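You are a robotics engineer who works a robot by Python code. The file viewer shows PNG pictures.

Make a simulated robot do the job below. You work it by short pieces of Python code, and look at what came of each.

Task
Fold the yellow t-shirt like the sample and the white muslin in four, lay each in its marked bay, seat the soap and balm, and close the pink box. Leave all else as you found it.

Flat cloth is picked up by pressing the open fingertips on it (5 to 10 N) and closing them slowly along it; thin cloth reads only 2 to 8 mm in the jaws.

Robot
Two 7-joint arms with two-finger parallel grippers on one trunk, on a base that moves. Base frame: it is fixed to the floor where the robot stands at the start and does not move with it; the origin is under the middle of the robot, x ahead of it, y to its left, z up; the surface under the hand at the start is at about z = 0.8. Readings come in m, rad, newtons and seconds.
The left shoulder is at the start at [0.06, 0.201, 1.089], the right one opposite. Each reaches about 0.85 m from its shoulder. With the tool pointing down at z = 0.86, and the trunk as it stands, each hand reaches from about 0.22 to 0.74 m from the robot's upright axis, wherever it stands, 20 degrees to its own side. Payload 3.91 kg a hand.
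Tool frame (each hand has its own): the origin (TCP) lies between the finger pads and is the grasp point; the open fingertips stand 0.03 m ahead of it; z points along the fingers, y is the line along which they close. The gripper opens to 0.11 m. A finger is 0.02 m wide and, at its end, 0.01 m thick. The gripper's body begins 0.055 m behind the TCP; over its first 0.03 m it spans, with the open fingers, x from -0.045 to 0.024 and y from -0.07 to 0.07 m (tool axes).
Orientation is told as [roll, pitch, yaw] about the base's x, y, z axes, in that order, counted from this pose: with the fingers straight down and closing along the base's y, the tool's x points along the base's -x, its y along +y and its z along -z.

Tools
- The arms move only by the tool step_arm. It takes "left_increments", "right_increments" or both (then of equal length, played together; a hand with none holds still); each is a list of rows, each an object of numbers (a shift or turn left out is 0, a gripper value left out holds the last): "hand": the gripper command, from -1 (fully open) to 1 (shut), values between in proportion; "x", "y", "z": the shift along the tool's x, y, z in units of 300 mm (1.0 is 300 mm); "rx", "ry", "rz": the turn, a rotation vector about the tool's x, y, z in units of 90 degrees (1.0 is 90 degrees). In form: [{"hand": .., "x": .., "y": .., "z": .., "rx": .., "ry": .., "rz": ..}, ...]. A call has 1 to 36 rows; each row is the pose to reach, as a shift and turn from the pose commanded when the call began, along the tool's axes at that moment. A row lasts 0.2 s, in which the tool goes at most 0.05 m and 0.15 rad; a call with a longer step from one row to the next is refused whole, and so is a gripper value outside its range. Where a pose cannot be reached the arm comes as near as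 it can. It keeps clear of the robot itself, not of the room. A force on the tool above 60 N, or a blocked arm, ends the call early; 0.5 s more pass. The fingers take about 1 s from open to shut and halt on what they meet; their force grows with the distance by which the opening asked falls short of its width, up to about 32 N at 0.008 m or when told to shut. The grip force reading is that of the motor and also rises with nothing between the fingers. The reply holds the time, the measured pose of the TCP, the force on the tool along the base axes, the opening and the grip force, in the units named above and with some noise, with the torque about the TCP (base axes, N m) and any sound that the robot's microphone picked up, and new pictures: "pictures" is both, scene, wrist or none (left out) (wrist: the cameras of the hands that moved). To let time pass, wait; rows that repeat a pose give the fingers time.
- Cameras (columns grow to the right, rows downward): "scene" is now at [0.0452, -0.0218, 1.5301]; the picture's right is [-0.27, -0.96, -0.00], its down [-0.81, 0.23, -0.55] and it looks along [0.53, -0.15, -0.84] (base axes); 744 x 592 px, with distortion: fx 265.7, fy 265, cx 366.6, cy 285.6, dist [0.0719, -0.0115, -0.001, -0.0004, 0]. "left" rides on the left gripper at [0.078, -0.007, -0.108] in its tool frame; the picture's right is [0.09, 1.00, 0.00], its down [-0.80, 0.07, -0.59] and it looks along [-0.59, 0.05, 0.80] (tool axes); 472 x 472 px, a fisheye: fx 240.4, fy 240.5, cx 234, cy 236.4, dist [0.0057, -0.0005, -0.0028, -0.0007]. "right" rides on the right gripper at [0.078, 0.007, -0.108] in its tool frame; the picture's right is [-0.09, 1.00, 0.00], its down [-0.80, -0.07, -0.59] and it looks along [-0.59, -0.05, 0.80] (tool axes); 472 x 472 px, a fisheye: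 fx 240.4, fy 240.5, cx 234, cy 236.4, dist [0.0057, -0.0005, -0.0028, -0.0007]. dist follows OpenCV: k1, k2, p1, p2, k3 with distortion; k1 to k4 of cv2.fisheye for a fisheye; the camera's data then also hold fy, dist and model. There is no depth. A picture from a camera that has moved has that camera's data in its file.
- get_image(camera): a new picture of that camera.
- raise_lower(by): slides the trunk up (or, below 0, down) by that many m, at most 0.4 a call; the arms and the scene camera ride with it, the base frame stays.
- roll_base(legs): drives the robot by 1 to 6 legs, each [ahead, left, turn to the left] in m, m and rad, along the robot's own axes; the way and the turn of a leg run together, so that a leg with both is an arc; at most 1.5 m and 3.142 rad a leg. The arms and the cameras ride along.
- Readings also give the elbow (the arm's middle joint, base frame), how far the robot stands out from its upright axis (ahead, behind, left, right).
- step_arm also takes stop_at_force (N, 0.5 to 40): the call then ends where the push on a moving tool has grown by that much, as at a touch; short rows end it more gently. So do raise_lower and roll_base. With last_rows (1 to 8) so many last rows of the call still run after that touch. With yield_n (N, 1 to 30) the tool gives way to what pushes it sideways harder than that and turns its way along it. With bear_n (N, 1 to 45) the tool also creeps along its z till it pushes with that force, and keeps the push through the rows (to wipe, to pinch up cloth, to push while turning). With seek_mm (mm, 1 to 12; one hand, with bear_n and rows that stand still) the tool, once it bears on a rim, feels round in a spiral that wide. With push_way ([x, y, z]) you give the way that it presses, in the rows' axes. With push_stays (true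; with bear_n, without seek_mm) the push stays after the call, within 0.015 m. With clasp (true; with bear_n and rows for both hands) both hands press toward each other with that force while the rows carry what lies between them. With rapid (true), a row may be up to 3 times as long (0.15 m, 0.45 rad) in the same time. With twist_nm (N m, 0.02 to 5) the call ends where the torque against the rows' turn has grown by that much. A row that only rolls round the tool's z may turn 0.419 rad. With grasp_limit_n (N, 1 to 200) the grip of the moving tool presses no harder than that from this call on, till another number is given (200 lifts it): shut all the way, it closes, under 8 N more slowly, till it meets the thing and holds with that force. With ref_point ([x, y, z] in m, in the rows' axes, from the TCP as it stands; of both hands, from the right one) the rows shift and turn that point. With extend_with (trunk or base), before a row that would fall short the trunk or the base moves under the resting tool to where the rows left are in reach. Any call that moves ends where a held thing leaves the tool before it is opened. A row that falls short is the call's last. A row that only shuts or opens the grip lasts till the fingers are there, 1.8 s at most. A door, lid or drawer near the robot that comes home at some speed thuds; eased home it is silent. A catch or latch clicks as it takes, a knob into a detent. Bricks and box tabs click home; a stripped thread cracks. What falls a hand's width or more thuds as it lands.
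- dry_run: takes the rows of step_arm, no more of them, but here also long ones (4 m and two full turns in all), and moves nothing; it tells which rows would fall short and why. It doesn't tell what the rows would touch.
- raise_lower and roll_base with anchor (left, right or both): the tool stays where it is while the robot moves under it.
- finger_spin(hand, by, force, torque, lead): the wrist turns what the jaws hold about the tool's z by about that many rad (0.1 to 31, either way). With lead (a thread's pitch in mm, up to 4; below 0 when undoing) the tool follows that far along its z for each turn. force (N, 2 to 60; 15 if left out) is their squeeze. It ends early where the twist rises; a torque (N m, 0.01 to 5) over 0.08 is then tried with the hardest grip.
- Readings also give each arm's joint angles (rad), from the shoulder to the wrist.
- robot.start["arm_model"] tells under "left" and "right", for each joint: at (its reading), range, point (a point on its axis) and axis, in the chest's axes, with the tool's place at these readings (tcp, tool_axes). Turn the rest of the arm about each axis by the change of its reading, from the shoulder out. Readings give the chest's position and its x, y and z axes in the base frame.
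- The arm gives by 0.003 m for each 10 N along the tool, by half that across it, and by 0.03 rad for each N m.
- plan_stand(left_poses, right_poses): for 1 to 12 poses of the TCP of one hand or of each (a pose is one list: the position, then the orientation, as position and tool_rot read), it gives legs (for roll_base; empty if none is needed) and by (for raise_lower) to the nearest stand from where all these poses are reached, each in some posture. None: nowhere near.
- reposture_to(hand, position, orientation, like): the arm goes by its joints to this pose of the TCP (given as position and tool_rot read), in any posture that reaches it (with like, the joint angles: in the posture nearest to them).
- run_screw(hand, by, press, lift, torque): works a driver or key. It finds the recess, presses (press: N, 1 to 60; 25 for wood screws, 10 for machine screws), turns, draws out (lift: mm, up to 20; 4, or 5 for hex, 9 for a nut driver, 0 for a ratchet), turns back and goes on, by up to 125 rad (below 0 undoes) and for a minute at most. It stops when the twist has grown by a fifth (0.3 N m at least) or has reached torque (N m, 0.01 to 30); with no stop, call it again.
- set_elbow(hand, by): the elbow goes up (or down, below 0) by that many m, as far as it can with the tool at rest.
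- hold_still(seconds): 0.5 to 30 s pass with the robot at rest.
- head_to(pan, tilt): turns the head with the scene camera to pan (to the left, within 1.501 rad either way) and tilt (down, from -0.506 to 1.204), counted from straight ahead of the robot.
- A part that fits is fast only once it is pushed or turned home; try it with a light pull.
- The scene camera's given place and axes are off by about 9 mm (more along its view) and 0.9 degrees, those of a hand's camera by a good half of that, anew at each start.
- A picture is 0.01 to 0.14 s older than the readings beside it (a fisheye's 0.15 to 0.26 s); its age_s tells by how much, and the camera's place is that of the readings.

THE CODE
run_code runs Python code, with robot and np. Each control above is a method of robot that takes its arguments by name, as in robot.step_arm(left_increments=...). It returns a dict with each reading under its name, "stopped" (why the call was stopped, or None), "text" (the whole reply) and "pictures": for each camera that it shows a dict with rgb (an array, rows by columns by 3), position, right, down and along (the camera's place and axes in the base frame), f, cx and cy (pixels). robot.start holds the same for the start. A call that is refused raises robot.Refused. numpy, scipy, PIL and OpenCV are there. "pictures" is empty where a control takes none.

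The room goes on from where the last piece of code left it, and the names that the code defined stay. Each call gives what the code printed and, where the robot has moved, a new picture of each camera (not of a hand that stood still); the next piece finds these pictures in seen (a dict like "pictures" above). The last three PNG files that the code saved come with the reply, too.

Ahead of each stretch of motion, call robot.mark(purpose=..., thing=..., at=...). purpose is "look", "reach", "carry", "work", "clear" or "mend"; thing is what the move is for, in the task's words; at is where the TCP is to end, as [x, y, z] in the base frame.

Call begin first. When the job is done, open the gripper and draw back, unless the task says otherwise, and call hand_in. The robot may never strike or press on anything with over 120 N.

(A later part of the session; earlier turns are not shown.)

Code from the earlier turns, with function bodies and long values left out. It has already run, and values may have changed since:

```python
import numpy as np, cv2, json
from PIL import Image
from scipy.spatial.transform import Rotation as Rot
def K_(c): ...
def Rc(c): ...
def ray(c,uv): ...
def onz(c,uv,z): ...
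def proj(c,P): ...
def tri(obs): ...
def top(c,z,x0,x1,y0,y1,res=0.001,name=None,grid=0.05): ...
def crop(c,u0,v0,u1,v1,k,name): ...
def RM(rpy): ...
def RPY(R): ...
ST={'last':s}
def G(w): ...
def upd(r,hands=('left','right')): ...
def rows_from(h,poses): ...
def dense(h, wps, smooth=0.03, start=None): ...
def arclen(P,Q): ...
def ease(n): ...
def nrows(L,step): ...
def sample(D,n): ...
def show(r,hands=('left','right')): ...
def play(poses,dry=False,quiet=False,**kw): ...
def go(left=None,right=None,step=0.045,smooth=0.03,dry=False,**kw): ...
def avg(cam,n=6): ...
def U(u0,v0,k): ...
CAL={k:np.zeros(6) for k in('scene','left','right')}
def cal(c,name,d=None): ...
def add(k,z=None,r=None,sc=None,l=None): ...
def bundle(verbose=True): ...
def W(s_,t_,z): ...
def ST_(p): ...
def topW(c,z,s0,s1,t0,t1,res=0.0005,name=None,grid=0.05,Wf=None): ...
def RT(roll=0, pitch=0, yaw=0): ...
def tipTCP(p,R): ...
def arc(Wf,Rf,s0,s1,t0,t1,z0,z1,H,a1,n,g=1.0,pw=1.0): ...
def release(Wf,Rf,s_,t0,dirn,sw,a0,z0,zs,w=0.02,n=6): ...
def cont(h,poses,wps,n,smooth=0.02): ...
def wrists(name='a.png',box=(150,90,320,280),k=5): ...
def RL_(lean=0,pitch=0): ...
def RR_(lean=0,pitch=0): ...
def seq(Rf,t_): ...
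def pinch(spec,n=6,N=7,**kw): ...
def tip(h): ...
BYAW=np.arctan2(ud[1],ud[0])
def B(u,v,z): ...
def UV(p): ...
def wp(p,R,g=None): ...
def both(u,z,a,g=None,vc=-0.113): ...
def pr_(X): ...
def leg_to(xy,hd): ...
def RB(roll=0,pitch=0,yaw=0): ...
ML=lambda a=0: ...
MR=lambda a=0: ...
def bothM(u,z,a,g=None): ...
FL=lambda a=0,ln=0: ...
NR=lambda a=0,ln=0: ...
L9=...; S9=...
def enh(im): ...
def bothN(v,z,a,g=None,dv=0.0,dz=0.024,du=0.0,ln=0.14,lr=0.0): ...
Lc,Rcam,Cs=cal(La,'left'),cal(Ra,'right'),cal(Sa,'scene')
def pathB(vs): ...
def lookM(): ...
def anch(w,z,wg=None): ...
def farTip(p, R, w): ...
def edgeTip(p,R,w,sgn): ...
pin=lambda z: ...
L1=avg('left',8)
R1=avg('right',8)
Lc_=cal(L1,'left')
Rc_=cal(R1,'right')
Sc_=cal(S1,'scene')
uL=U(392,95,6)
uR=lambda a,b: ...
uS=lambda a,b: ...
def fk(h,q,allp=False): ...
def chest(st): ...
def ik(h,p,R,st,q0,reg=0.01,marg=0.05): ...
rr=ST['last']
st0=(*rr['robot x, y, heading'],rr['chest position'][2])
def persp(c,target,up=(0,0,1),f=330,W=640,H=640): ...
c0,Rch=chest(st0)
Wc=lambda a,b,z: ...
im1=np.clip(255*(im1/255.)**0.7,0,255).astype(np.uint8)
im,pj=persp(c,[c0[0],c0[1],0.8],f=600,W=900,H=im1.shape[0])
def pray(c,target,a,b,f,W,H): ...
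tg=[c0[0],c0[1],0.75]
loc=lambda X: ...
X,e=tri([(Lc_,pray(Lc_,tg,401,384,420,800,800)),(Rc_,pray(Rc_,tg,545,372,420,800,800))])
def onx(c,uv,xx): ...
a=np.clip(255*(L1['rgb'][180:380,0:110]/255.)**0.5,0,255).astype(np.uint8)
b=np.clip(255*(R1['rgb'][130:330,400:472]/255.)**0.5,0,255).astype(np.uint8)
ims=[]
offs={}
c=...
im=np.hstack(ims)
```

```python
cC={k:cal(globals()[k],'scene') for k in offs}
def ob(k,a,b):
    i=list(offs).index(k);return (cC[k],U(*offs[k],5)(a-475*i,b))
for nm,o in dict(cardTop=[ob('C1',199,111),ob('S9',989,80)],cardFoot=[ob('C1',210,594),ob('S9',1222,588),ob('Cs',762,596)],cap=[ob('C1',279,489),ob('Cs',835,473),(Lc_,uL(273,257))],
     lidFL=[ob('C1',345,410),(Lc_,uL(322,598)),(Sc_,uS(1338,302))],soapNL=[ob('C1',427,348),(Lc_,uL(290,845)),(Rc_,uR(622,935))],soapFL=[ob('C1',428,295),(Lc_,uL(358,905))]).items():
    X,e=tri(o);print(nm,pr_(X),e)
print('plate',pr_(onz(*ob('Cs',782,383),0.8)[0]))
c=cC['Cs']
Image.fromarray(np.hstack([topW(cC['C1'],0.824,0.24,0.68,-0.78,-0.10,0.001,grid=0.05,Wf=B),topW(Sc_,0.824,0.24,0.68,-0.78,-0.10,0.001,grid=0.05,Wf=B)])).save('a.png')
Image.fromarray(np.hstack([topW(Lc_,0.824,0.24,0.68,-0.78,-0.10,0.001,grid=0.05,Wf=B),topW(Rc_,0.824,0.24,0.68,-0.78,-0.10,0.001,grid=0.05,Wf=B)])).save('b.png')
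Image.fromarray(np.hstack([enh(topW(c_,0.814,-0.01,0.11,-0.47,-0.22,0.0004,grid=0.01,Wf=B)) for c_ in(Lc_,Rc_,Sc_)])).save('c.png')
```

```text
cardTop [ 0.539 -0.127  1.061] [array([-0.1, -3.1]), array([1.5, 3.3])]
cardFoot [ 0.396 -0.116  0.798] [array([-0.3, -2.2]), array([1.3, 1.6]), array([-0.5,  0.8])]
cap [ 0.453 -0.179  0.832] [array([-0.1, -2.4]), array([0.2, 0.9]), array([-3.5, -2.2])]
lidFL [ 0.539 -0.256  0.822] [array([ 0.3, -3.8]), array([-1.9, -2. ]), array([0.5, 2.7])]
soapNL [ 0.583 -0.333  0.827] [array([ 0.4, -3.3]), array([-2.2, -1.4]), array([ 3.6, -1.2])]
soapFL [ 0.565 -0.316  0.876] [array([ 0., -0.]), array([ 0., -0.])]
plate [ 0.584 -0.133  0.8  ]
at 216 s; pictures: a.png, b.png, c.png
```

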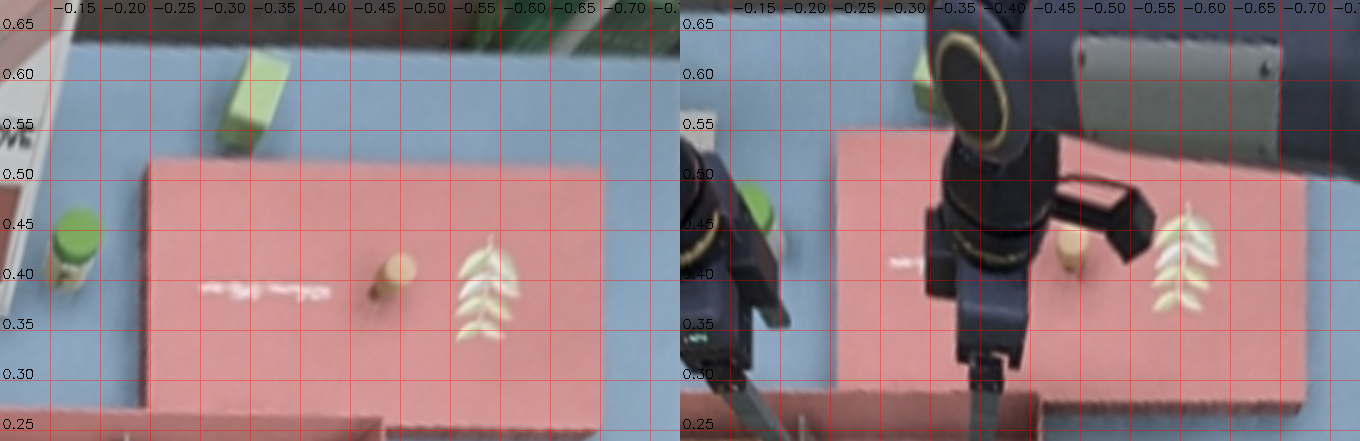

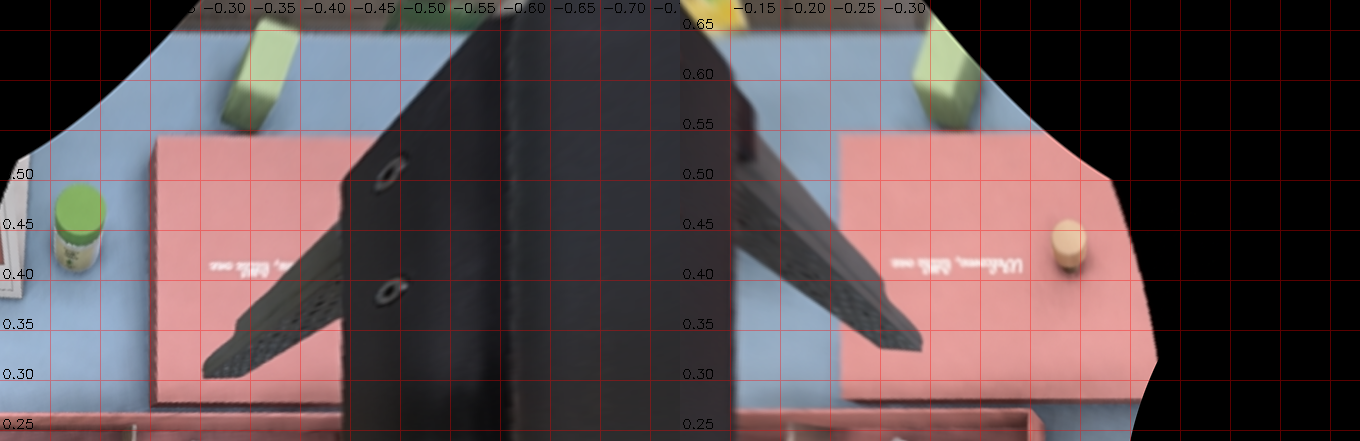

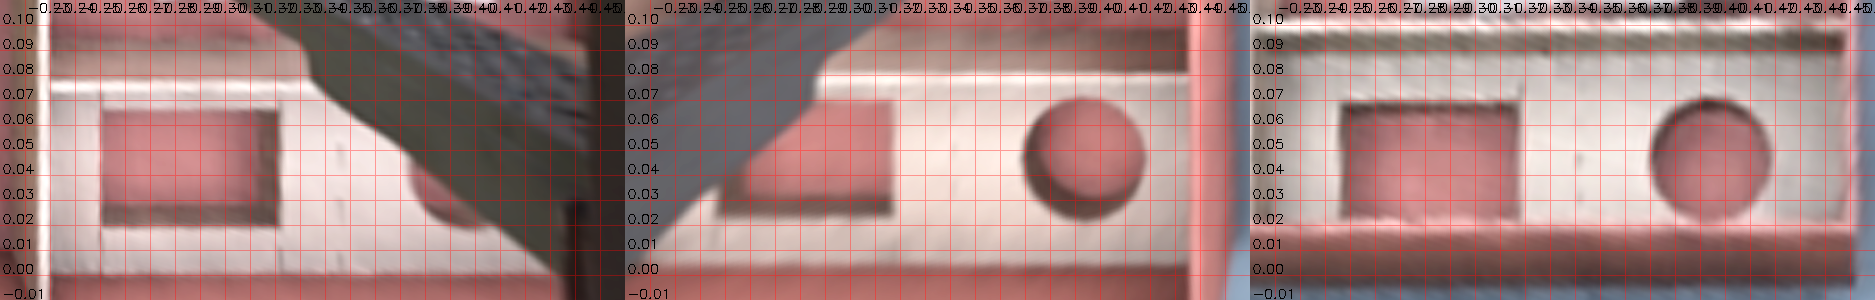

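```python
ims=[]
for k in('L3','Lc','R4'):
    c=cal(globals()[k],'left' if k[0]=='L' else 'right')
    im,pj=persp(c,[0,0,0.78],f=520,W=640,H=640);im=np.clip(255*(im/255.)**0.6,0,255).astype(np.uint8).copy()
    for fx,col in((0,(255,0,0)),(0.175,(0,255,0))):
        for z in np.arange(0.6,1.0,0.05):
            P=np.array([fx,0,z]);cv2.circle(im,pj(P),2,col,-1);cv2.putText(im,'%.2f'%z,pj(P),0,0.4,col,1)
    ims.append(im)
Image.fromarray(np.hstack(ims)).save('a.png')
print(robot.start.keys());print(robot.start['text'][:1500])
Image.fromarray(np.hstack([robot.start['pictures'][h]['rgb'] for h in('left','right')])).save('b.png')
```

```text
dict_keys(['stopped', 'text', 'time_s', 'left_position', 'left_tool_rot', 'left_ft_force', 'left_ft_torque', 'left_gripper_width', 'left_gripper_force', 'left_joint angles', 'left_elbow', 'right_position', 'right_tool_rot', 'right_ft_force', 'right_ft_torque', 'right_gripper_width', 'right_gripper_force', 'right_joint angles', 'right_elbow', 'trunk travel left (down, up)', 'robot x, y, heading', 'stands out', 'chest position', 'chest axes', 'head pan, tilt', 'pictures', 'arm_model'])
time_s: 0.0
left_position: [0.4455, -0.0039, 0.9812]
left_tool_rot: [0.0, 0.0, 0.0]
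left_ft_force: [0.0, 0.0, 0.0]
left_ft_torque: [0.0, 0.0, 0.0]
left_gripper_width: 0.11
left_gripper_force: 0.0
left_joint angles: [-0.602, 0.757, -0.105, 1.63, -0.284, 0.953, 0.709]
left_elbow: [0.251, 0.162, 1.365]
right_position: [0.1819, -0.5672, 1.1524]
right_tool_rot: [0.0, 0.002, 0.002]
right_ft_force: [0.0, 0.0, 0.0]
right_ft_torque: [0.0, 0.0, 0.0]
right_gripper_width: 0.11
right_gripper_force: 0.1
right_joint angles: [0.407, -0.113, -0.627, 1.534, -0.246, 1.398, -1.037]
right_elbow: [0.025, -0.302, 1.41]
trunk travel left (down, up): [-0.533, 0.057]
robot x, y, heading: [0.0004, 0.0015, 0.002]
stands out: [0.5, 0.29, 0.3, 0.64]
chest position: [0.0006, -0.0006, 1.091]
chest axes: [[1.0, 0.0, -0.0006], [0.0, 1.0, 0.0006], [0.0006, -0.0006, 1.0]]
head pan, tilt: [-0.274, 0.993]
at 216 s; pictures: a.png, b.png
```

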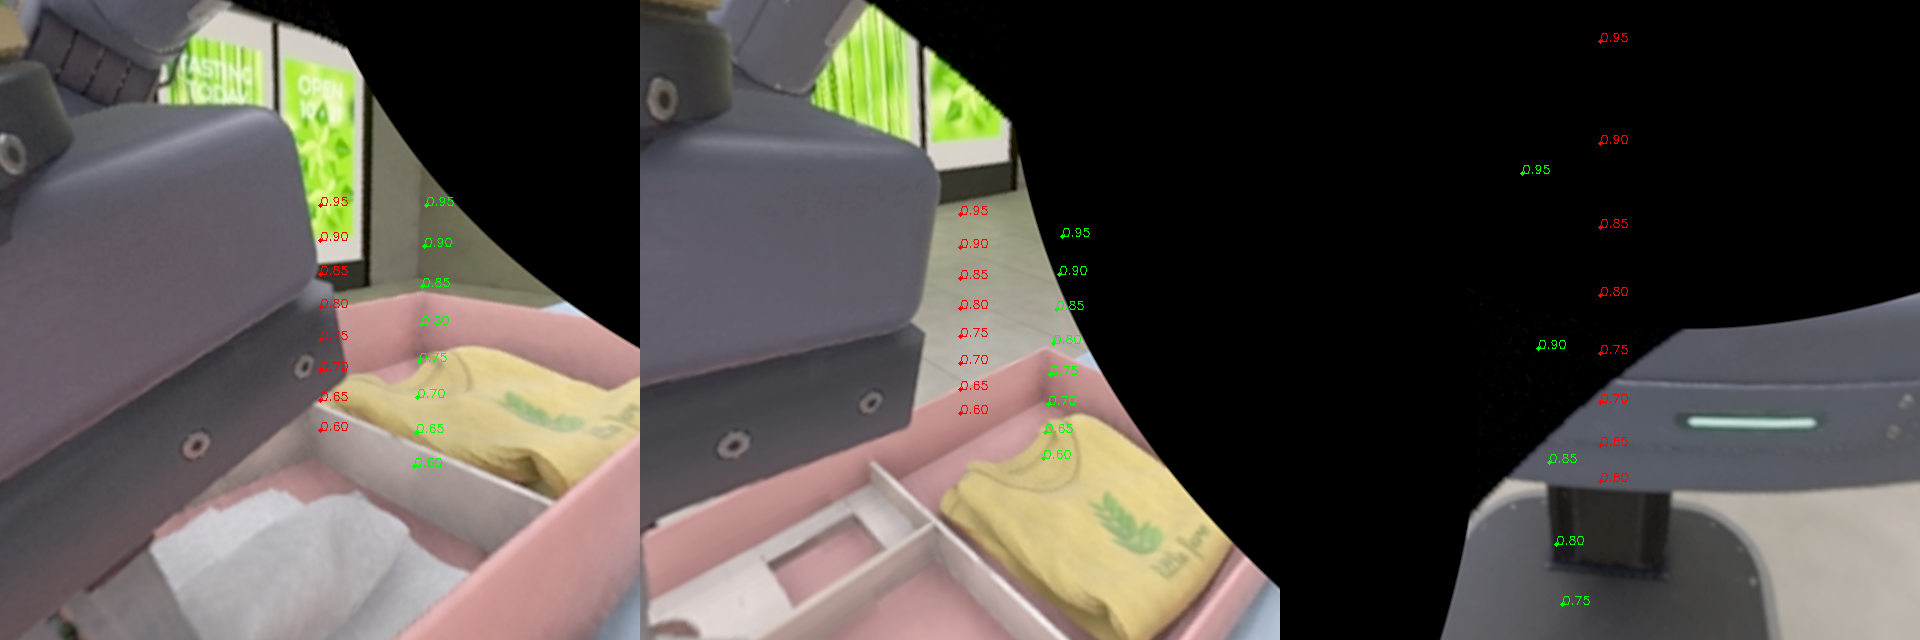

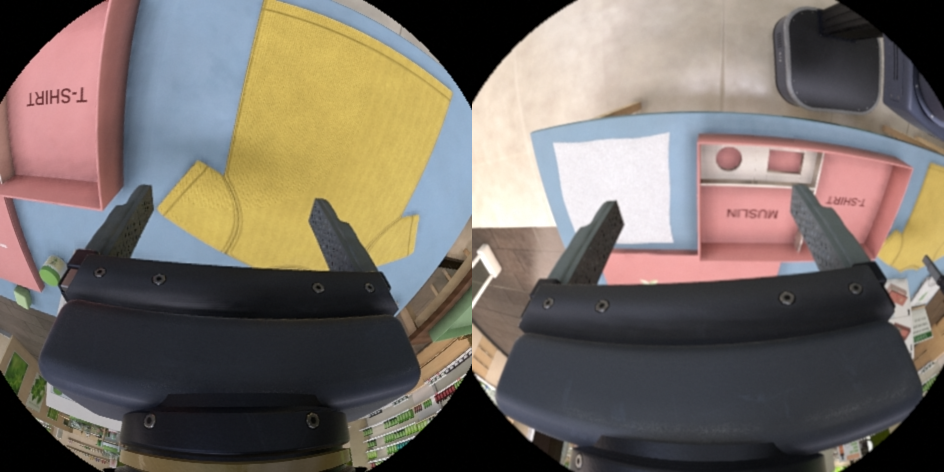

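```python
def RY(yaw,lean):  # yaw in the box frame; lean>0: body leans toward the camera side (tool +x)
    R=RB(0,0,yaw);return R@Rot.from_euler('y',-lean).as_matrix()
print(np.abs(RY(np.pi/2,0.3)-RB(0.3,0,np.pi/2)).max(),np.abs(RY(-np.pi/2,-0.3)-RB(0.3,0,-np.pi/2)).max())
stF=(*B(-0.075,-0.37,0)[:2],BYAW+0.2,1.145);stB=(*B(-0.25,-0.35,0)[:2],BYAW,1.145);stN=(*st0[:3],1.145)
Rs_=RY(np.pi/2-0.34,0.25);Rb_=RY(-np.pi/2,-0.5)
qR=np.array(rr['right_joint angles']);qL=np.array(rr['left_joint angles'])
def chk(nm,h,p,R,st,q):
    q,ep,er=ik(h,p,R,st,q);c,Rq=chest(st);P=fk(h,q,True)[2];print(nm,q.round(2),round(ep,4),round(er,3),'elb',pr_(Rq@P[3]+c),'wr',pr_(Rq@P[5]+c));return q
q=chk('soap','right',B(0.615,-0.365,0.845),Rs_,stF,qR)
q=chk('pocket','right',B(0.0445,-0.2935,0.85),RY(np.pi,0.25),stB,q)
q=chk('knob','right',B(0.413,-0.49,0.86),RY(np.pi,0),stB,q)
q=chk('mid','right',B(0.28,-0.5,0.95),RY(np.pi/2,0),stB,q)
q=chk('lid','right',B(0.1285,-0.231,0.91),RY(0,0),stB,q)
q=chk('balm','left',B(0.465,-0.192,0.843),Rb_,stF,qL)
q=chk('hole','left',B(0.06,-0.404,0.85),RY(0.2,-0.5),stB,q)
```

```text
6.938893903907228e-17 6.561866753548074e-17
soap [ 0.2   1.41  0.52  0.79 -0.79  0.96 -0.74] 0.0 0.0 elb [ 0.36 -0.57  1.17] wr [ 0.598 -0.413  1.044]
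pocket [-0.06  1.37  0.69  1.83 -1.19  1.   -1.56] 0.0 0.0 elb [ 0.14  -0.556  1.212] wr [ 0.095 -0.293  1.049]
knob [ 0.17  1.48  0.73  0.69 -1.16  1.29 -2.71] 0.0 0.0 elb [ 0.141 -0.615  1.153] wr [ 0.413 -0.49   1.065]
mid [ 0.16  0.91  0.41  1.51 -0.83  1.   -0.91] 0.0 0.0 elb [ 0.073 -0.661  1.324] wr [ 0.28  -0.5    1.155]
lid [-0.8   1.12 -0.08  1.6  -0.29  0.69  1.  ] 0.0 0.0 elb [ 0.022 -0.397  1.357] wr [ 0.128 -0.231  1.115]
balm [-0.11  1.45  0.45  1.12 -1.39  1.36 -0.68] 0.0 0.0 elb [ 0.274 -0.113  1.195] wr [ 0.465 -0.29   1.023]
hole [-0.24  1.26  0.31  1.68 -0.4   0.83  1.08] 0.0 0.0 elb [ 0.122 -0.185  1.267] wr [ 0.156 -0.384  1.03 ]
at 216 s; pictures: none, as the robot has not moved
```

```python
def xf(p,R,a,b):  # pose at stand a -> same pose relative to the body at stand b
    ca,Ra_=chest(a);cb,Rb2=chest(b);T=Rb2@Ra_.T;return T@(np.array(p)-ca)+cb,T@R
hovR=(tipTCP(B(0.595,-0.385,0.905),Rs_),Rs_);hovL=(tipTCP(B(0.44,-0.215,0.905),Rb_),Rb_)
robot.mark(purpose='reach',thing='soap and balm',at=[float(x) for x in hovR[0]])
r=robot.raise_lower(by=0.055);upd(r);print(r['chest position'],r['trunk travel left (down, up)'])
stN=(*r['robot x, y, heading'],r['chest position'][2]);stF=(*stF[:3],stN[3])
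pR,RR=xf(*hovR,stF,stN);pL,RL=xf(*hovL,stF,stN);print(pr_(pR),pr_(pL))
WR=[(pR,RR,G(0.092))];WL=[(pL,RL,G(0.08))]
r=go(left=WL,right=WR,dry=True)
if 'every row' in r['text']:
    r=go(left=WL,right=WR);print(r['chest position'],r['trunk travel left (down, up)'],r['stands out'])
    ims=[]
    for h in('left','right'):
        c=cal(avg(h,4),h);im,pj=persp(c,[c0[0],c0[1],0.8],f=520,W=800,H=640);im=np.clip(255*(im/255.)**0.6,0,255).astype(np.uint8).copy()
        for fx,col in((0,(255,0,0)),(0.175,(0,255,0))):
            for z in np.arange(0.7,1.0,0.05):
                P=np.r_[c0[:2],z]+Rch[:,0]*fx;cv2.circle(im,pj(P),2,col,-1);cv2.putText(im,'%.2f'%z,pj(P),0,0.4,col,1)
        ims.append(im)
    Image.fromarray(np.hstack(ims)).save('a.png')
```

```text
[-0.0549, -0.5336, 1.1445] [-0.586, 0.004]
[ 0.388 -0.59   0.934] [ 0.269 -0.401  0.931]
every row is in reach
t 219.5 stopped: None
  left p [0.4789, -0.5524, 0.9321] rot [0.002, 0.504, -1.867] F [0.8, 0.2, 0.1] w 0.0804 gf 0.0 elb [0.337, -0.394, 1.256]
  right p [0.576, -0.7546, 0.9336] rot [0.002, -0.251, 0.93] F [-0.1, -0.1, 0.1] w 0.093 gf 0.1 elb [0.269, -0.887, 1.247]
[-0.0547, -0.5344, 1.1439] [-0.586, 0.004] [0.71, 0.29, 0.29, 0.4]
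at 219 s; pictures: scene, right, left, a.png
```

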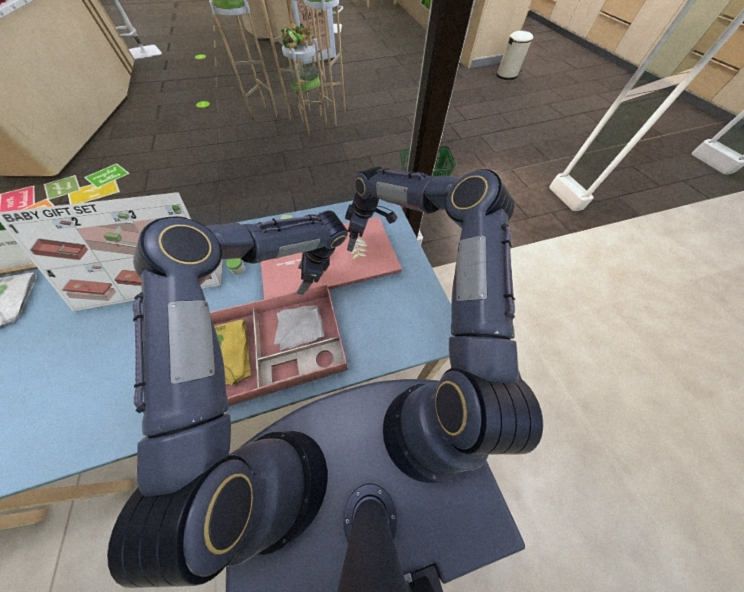

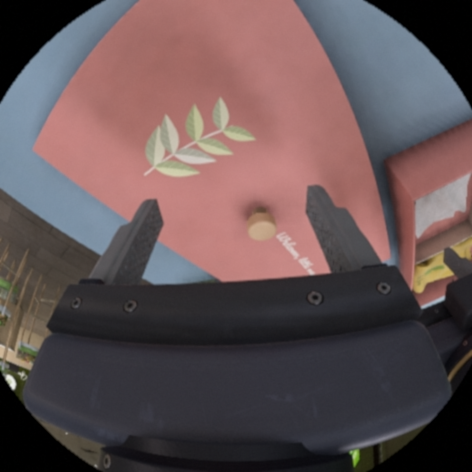

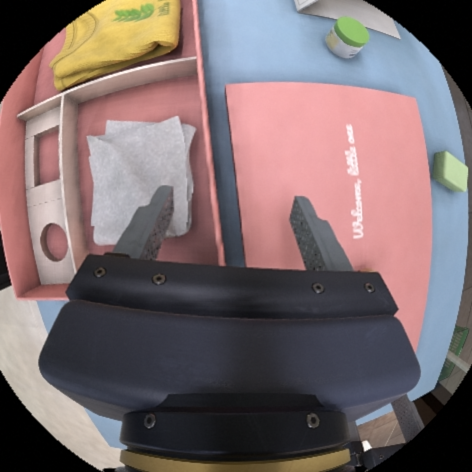

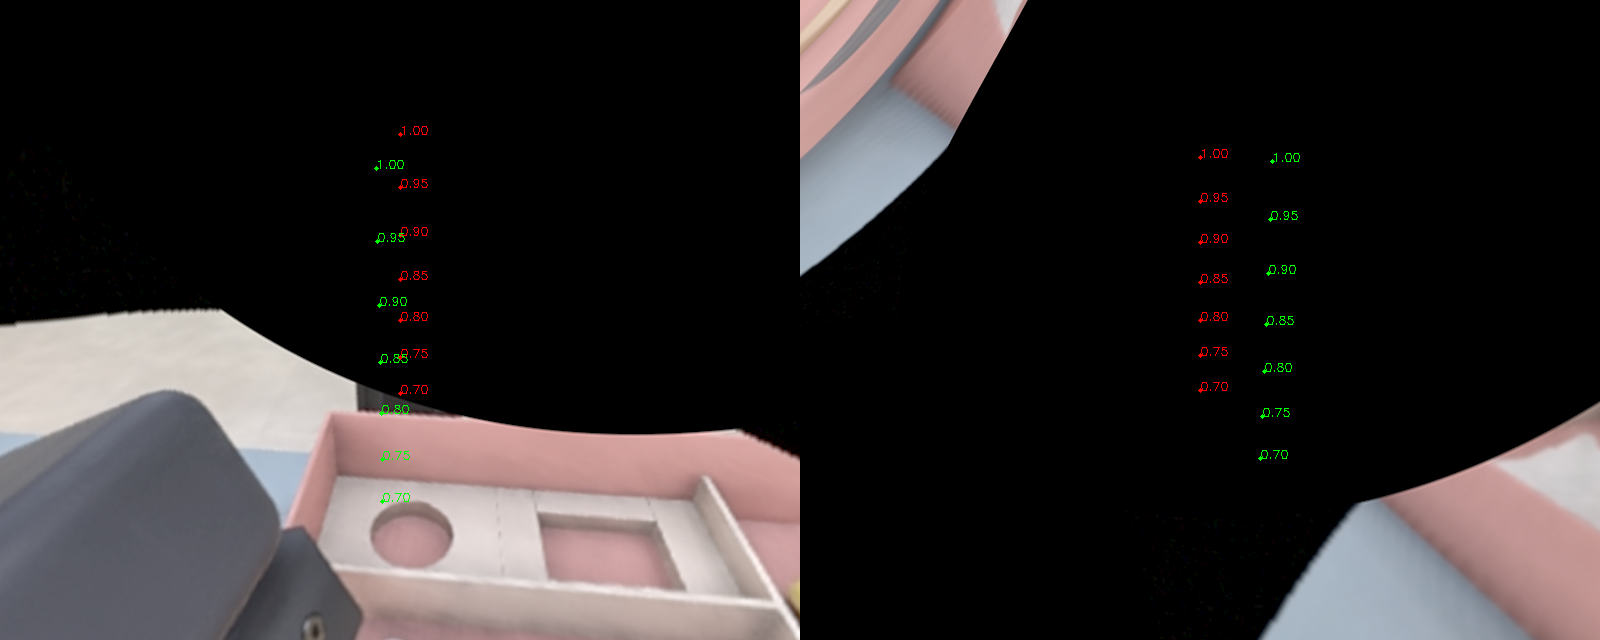

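```python
Lp=cal(avg('left',8),'left');Rp=cal(avg('right',8),'right');Sp=cal(avg('scene',8),'scene')
leg=leg_to(stF[:2],stF[2]);print(leg)
robot.mark(purpose='reach',thing='soap and balm',at=[float(x) for x in hovR[0]])
r=robot.roll_base(legs=[leg]);upd(r);show(r);print(r['robot x, y, heading'],stF,r['chest position']);print(pr_(tip('left')),pr_(tip('right')))
print([l for l in r['text'].split('\n') if 'sound' in l or 'bump' in l or 'heard' in l])
Lq=cal(avg('left',8),'left');Rq=cal(avg('right',8),'right')
Image.fromarray(np.hstack([topW(Lq,0.835,0.40,0.54,-0.25,-0.09,0.0003,grid=0.01,Wf=B),topW(Lp,0.835,0.40,0.54,-0.25,-0.09,0.0003,grid=0.01,Wf=B),topW(Lc_,0.835,0.40,0.54,-0.25,-0.09,0.0003,grid=0.01,Wf=B)])).save('a.png')
Image.fromarray(np.hstack([topW(c_,0.827,0.54,0.68,-0.44,-0.29,0.0003,grid=0.01,Wf=B) for c_ in(Rq,Lq,Lp)])).save('b.png')
```

```text
[0.19496971898931445, 0.05212446621631573, 0.19030153352593632]
t 221.4 stopped: None
  left p [0.6725, -0.4009, 0.9318] rot [0.002, 0.501, -1.679] F [0.6, 0.3, 0.0] w 0.0804 gf 0.2 elb [0.503, -0.271, 1.256]
  right p [0.8059, -0.58, 0.9337] rot [0.0, -0.251, 1.119] F [0.1, -0.2, 0.0] w 0.093 gf 0.0 elb [0.529, -0.767, 1.247]
[0.1442, -0.4816, 0.094] (np.float64(0.13992315396949376), np.float64(-0.4845090379749417), np.float64(0.0923015335259363), 1.1445) [0.1449, -0.4823, 1.1438]
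[ 0.446 -0.215  0.905] [ 0.6   -0.386  0.905]
[]
at 221 s; pictures: scene, right, left, a.png, b.png
```

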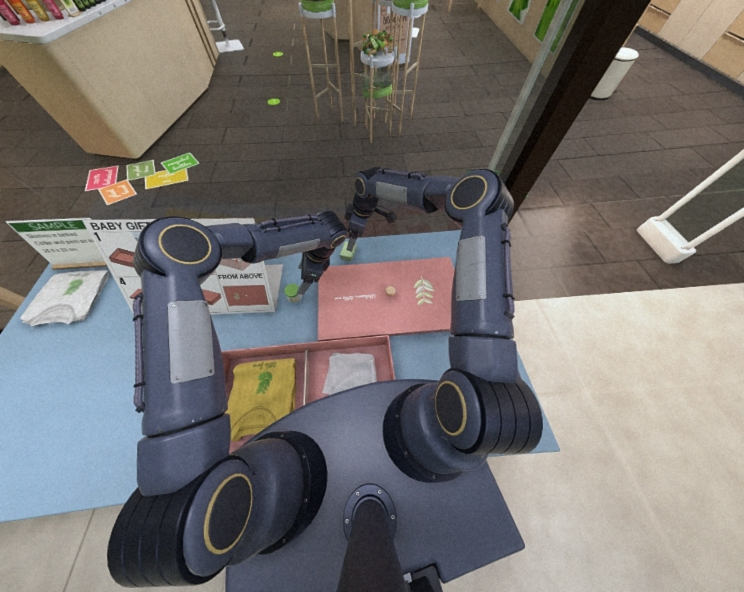

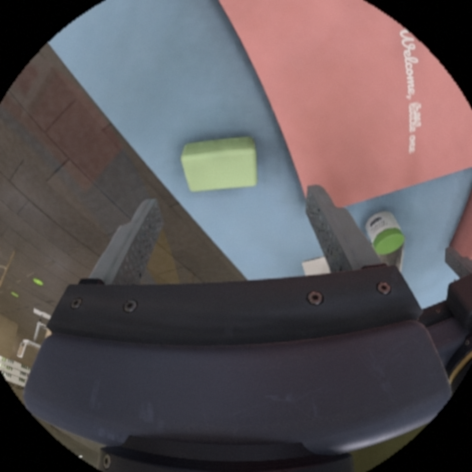

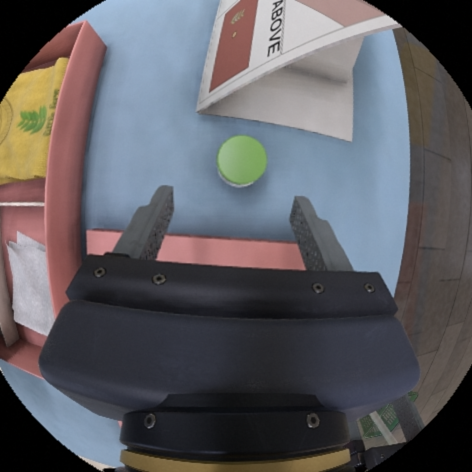

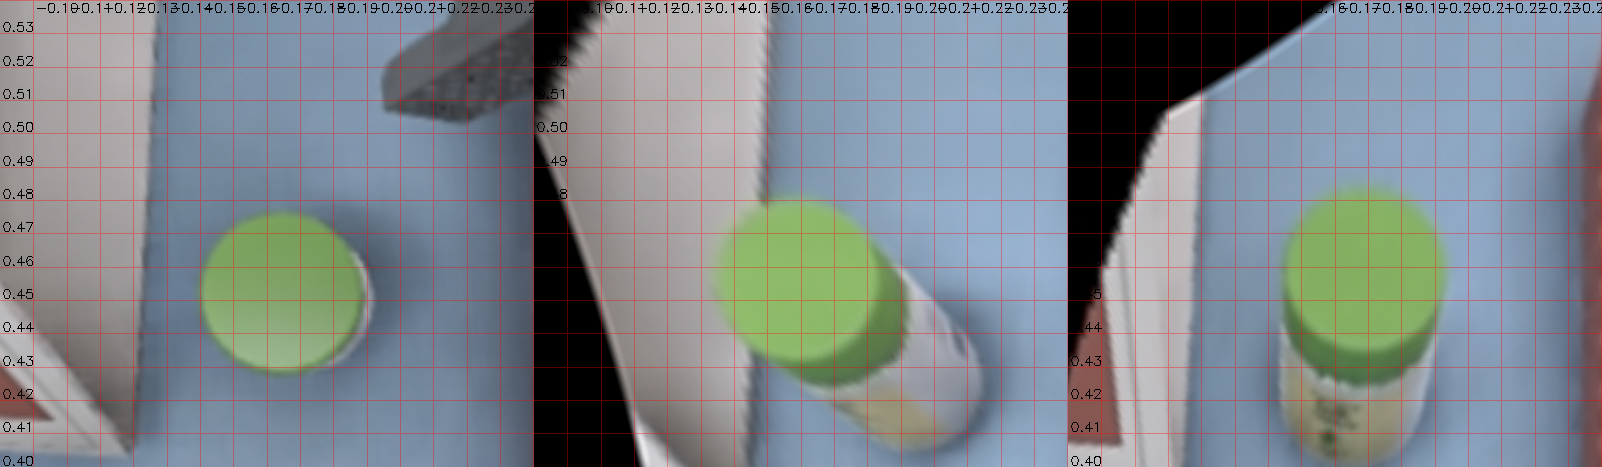

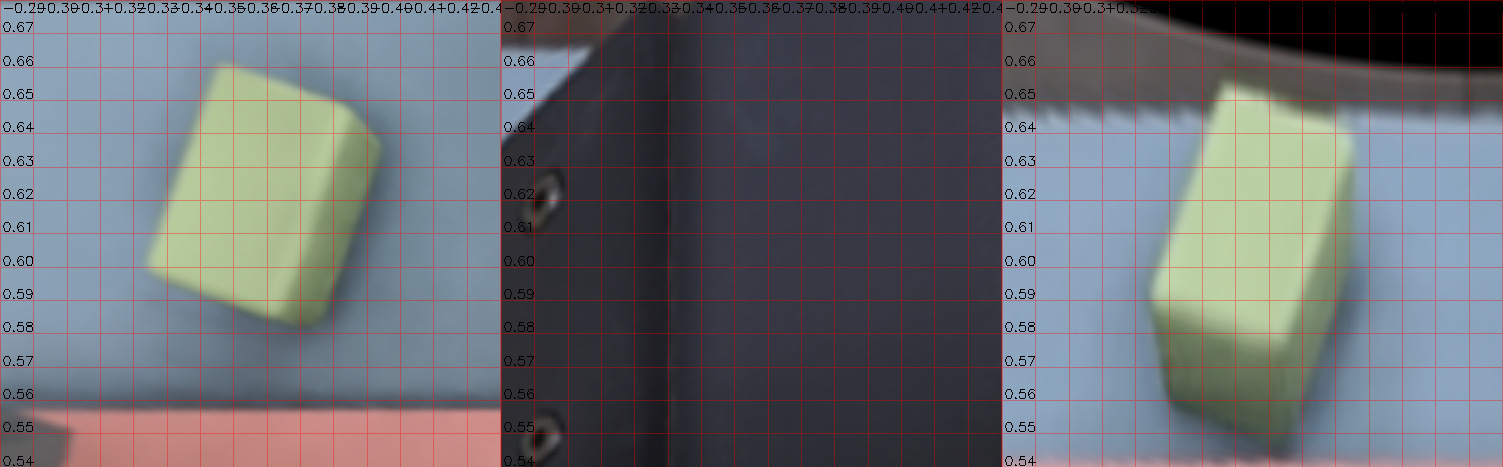

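```python
a=robot.get_image(camera='right');print(a['pictures']['right'].get('age_s'),a.get('time_s'),a.get('right_position'))
Lq=cal(avg('left',8),'left');Rq=cal(avg('right',8),'right')
Image.fromarray(np.hstack([topW(c_,0.824,0.38,0.68,-0.45,-0.10,0.0006,grid=0.02,Wf=B) for c_ in(Rq,Lq,Lp)])).save('a.png')
crop(Rq['rgb'],140,100,430,300,6,'b.png')
print(CAL)
```

```text
0.212 None None
{'scene': array([-0.0004,  0.0008,  0.0061, -0.0118,  0.0021,  0.0155]), 'left': array([ 0.0005,  0.0046,  0.0001, -0.0011,  0.0028,  0.0012]), 'right': array([ 0.0024, -0.0013,  0.0103, -0.0033, -0.0098,  0.0029])}
at 221 s; pictures: a.png, b.png
```

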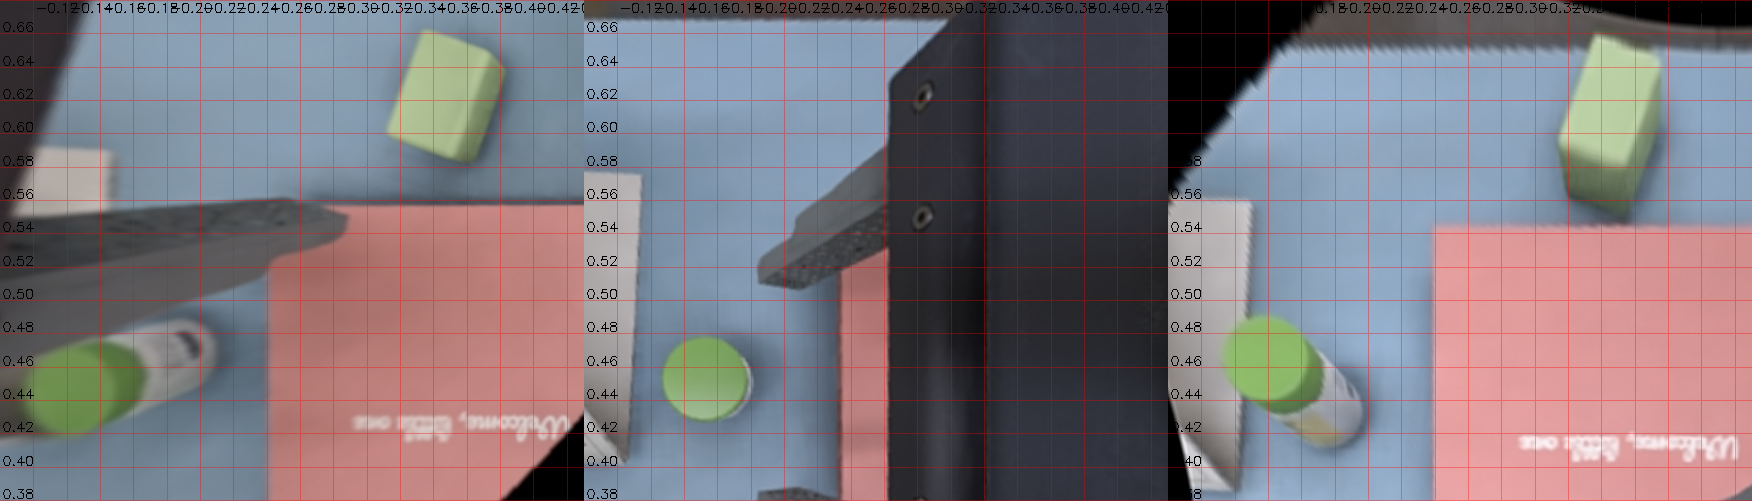

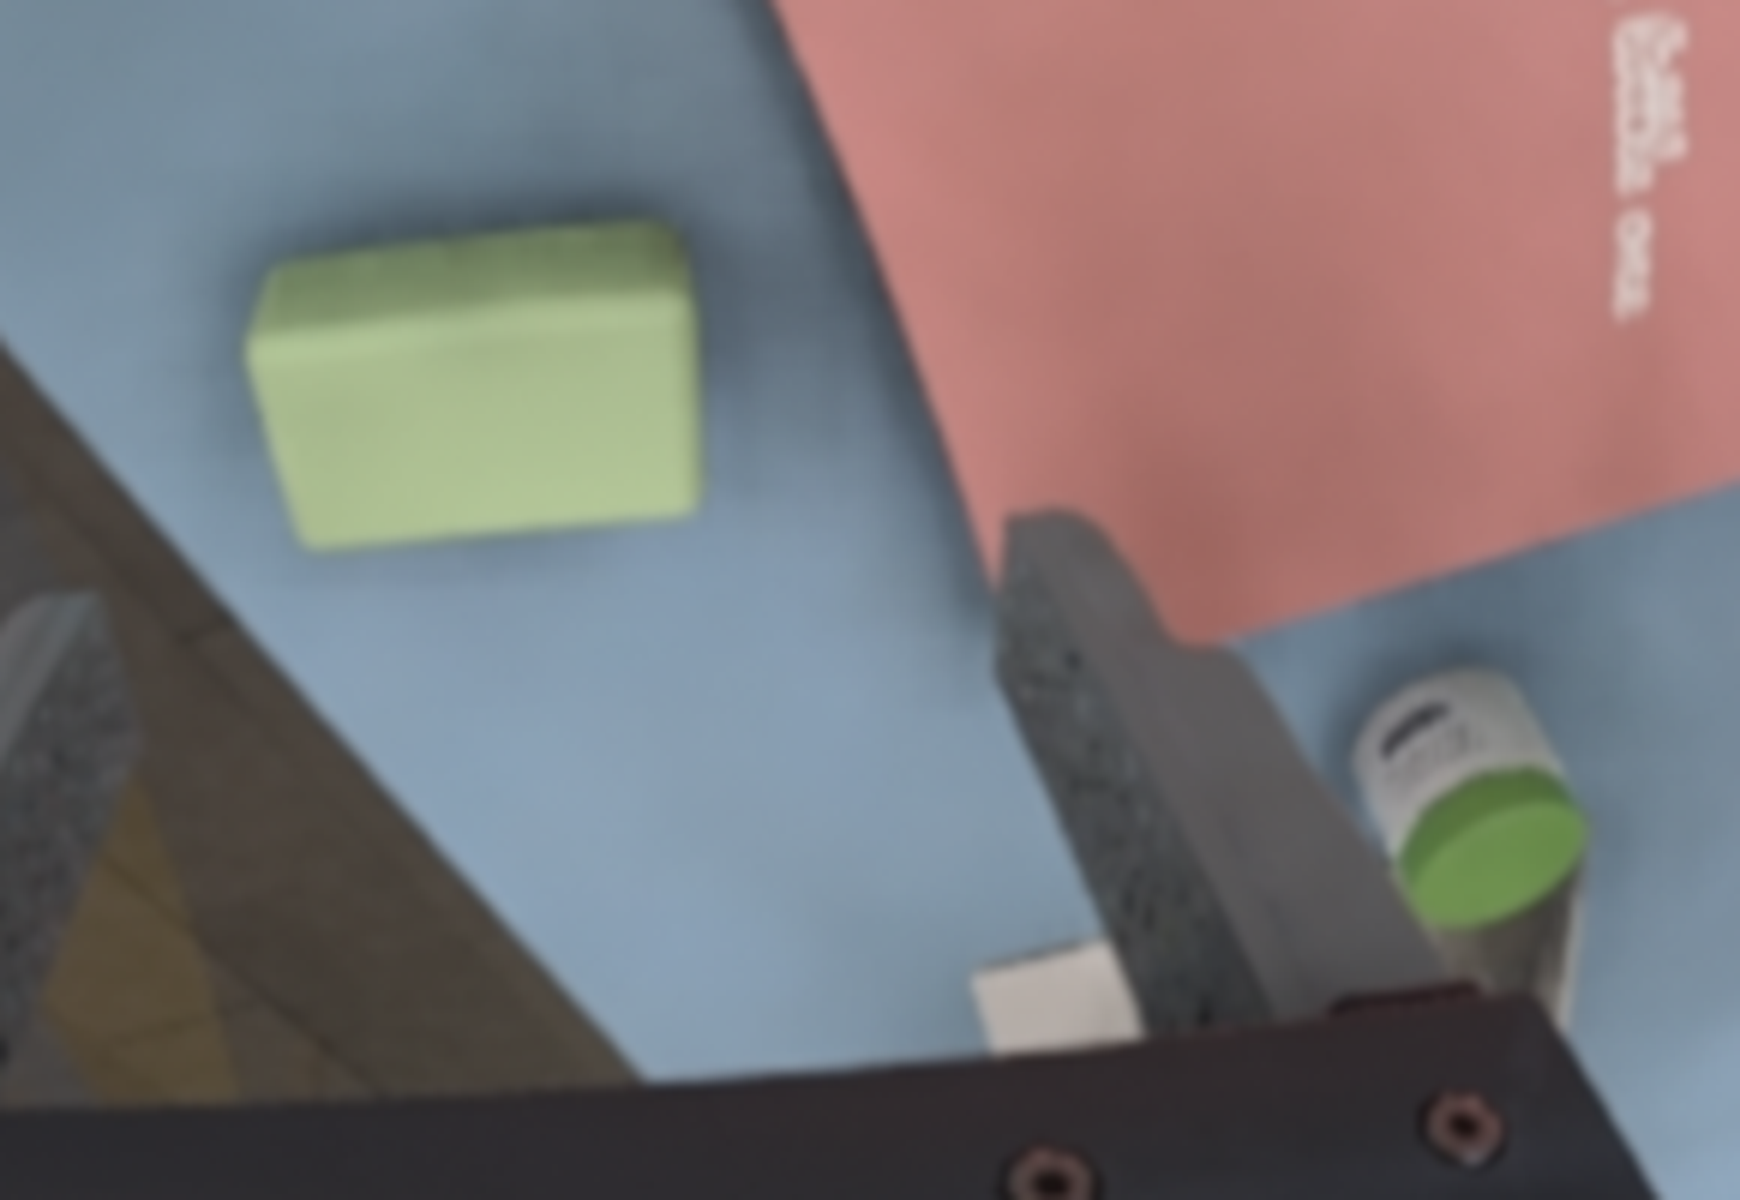

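```python
r=robot.hold_still(seconds=0.5);upd(r);show(r);print(r['robot x, y, heading'])
Lq=cal(avg('left',8),'left');Rq=cal(avg('right',8),'right');print(pr_(Lq['position']),pr_(Rq['position']))
Image.fromarray(np.hstack([topW(c_,0.824,0.38,0.68,-0.45,-0.10,0.0006,grid=0.02,Wf=B) for c_ in(Rq,Lq,Lp)])).save('a.png')
Image.fromarray(np.hstack([topW(Rq,0.827,0.54,0.68,-0.44,-0.29,0.0003,grid=0.01,Wf=B),topW(Lq,0.844,0.39,0.53,-0.25,-0.09,0.0003,grid=0.01,Wf=B),topW(Rq,0.844,0.39,0.53,-0.25,-0.09,0.0003,grid=0.01,Wf=B)])).save('b.png')
```

```text
t 221.9 stopped: None
  left p [0.6724, -0.401, 0.9318] rot [0.002, 0.501, -1.679] F [0.3, 0.1, 0.1] w 0.0804 gf 0.1 elb [0.503, -0.272, 1.256]
  right p [0.8057, -0.5799, 0.9339] rot [0.0, -0.251, 1.12] F [0.1, -0.5, 0.0] w 0.093 gf 0.1 elb [0.529, -0.767, 1.247]
[0.1442, -0.4816, 0.094]
[ 0.437 -0.219  1.065] [ 0.558 -0.479  1.013]
at 222 s; pictures: scene, a.png, b.png
```

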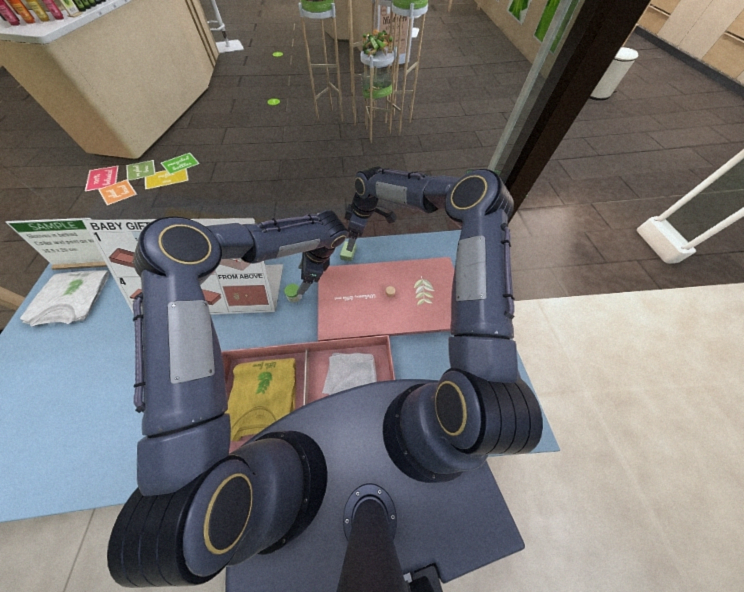

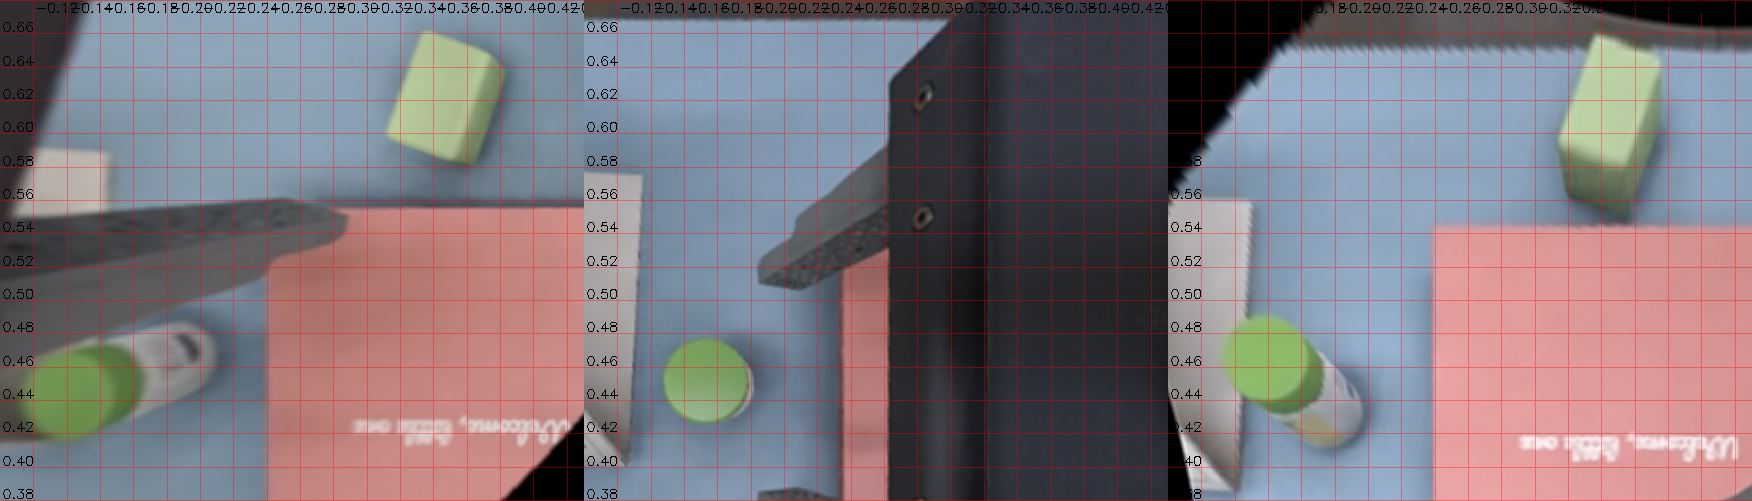

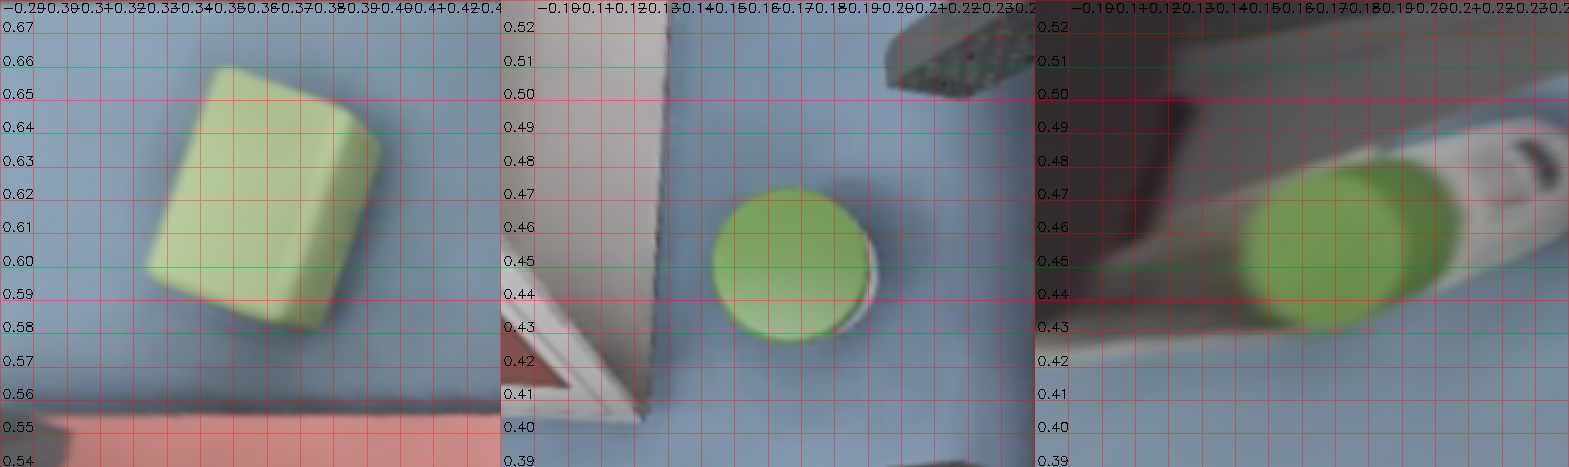

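```python
def toolpx(h,c,Pt,r=None):
    r=r or ST['last'];p=np.array(r[h+'_position']);R=RM(r[h+'_tool_rot']);return proj(c,p+np.atleast_2d(Pt)@R.T)
ims=[]
for h,c in(('left',Lq),('right',Rq)):
    w=r[h+'_gripper_width'];k=8;u0,v0=130,170
    im=np.array(Image.fromarray(c['rgb'][v0:v0+75,u0:u0+210]).resize((210*k,75*k),Image.LANCZOS)).copy()
    for sy in(-1,1):
        P=[[0.01,sy*w/2,0.0],[0.01,sy*w/2,0.03],[-0.01,sy*w/2,0.03],[-0.01,sy*w/2,0.0]]
        uv=(toolpx(h,c,P)-[u0,v0]+0.5)*k;cv2.polylines(im,[uv.round().astype(np.int32)],False,(255,0,0),1)
    ims.append(im)
Image.fromarray(np.vstack(ims)).save('a.png')
```

```text
at 222 s; pictures: a.png
```

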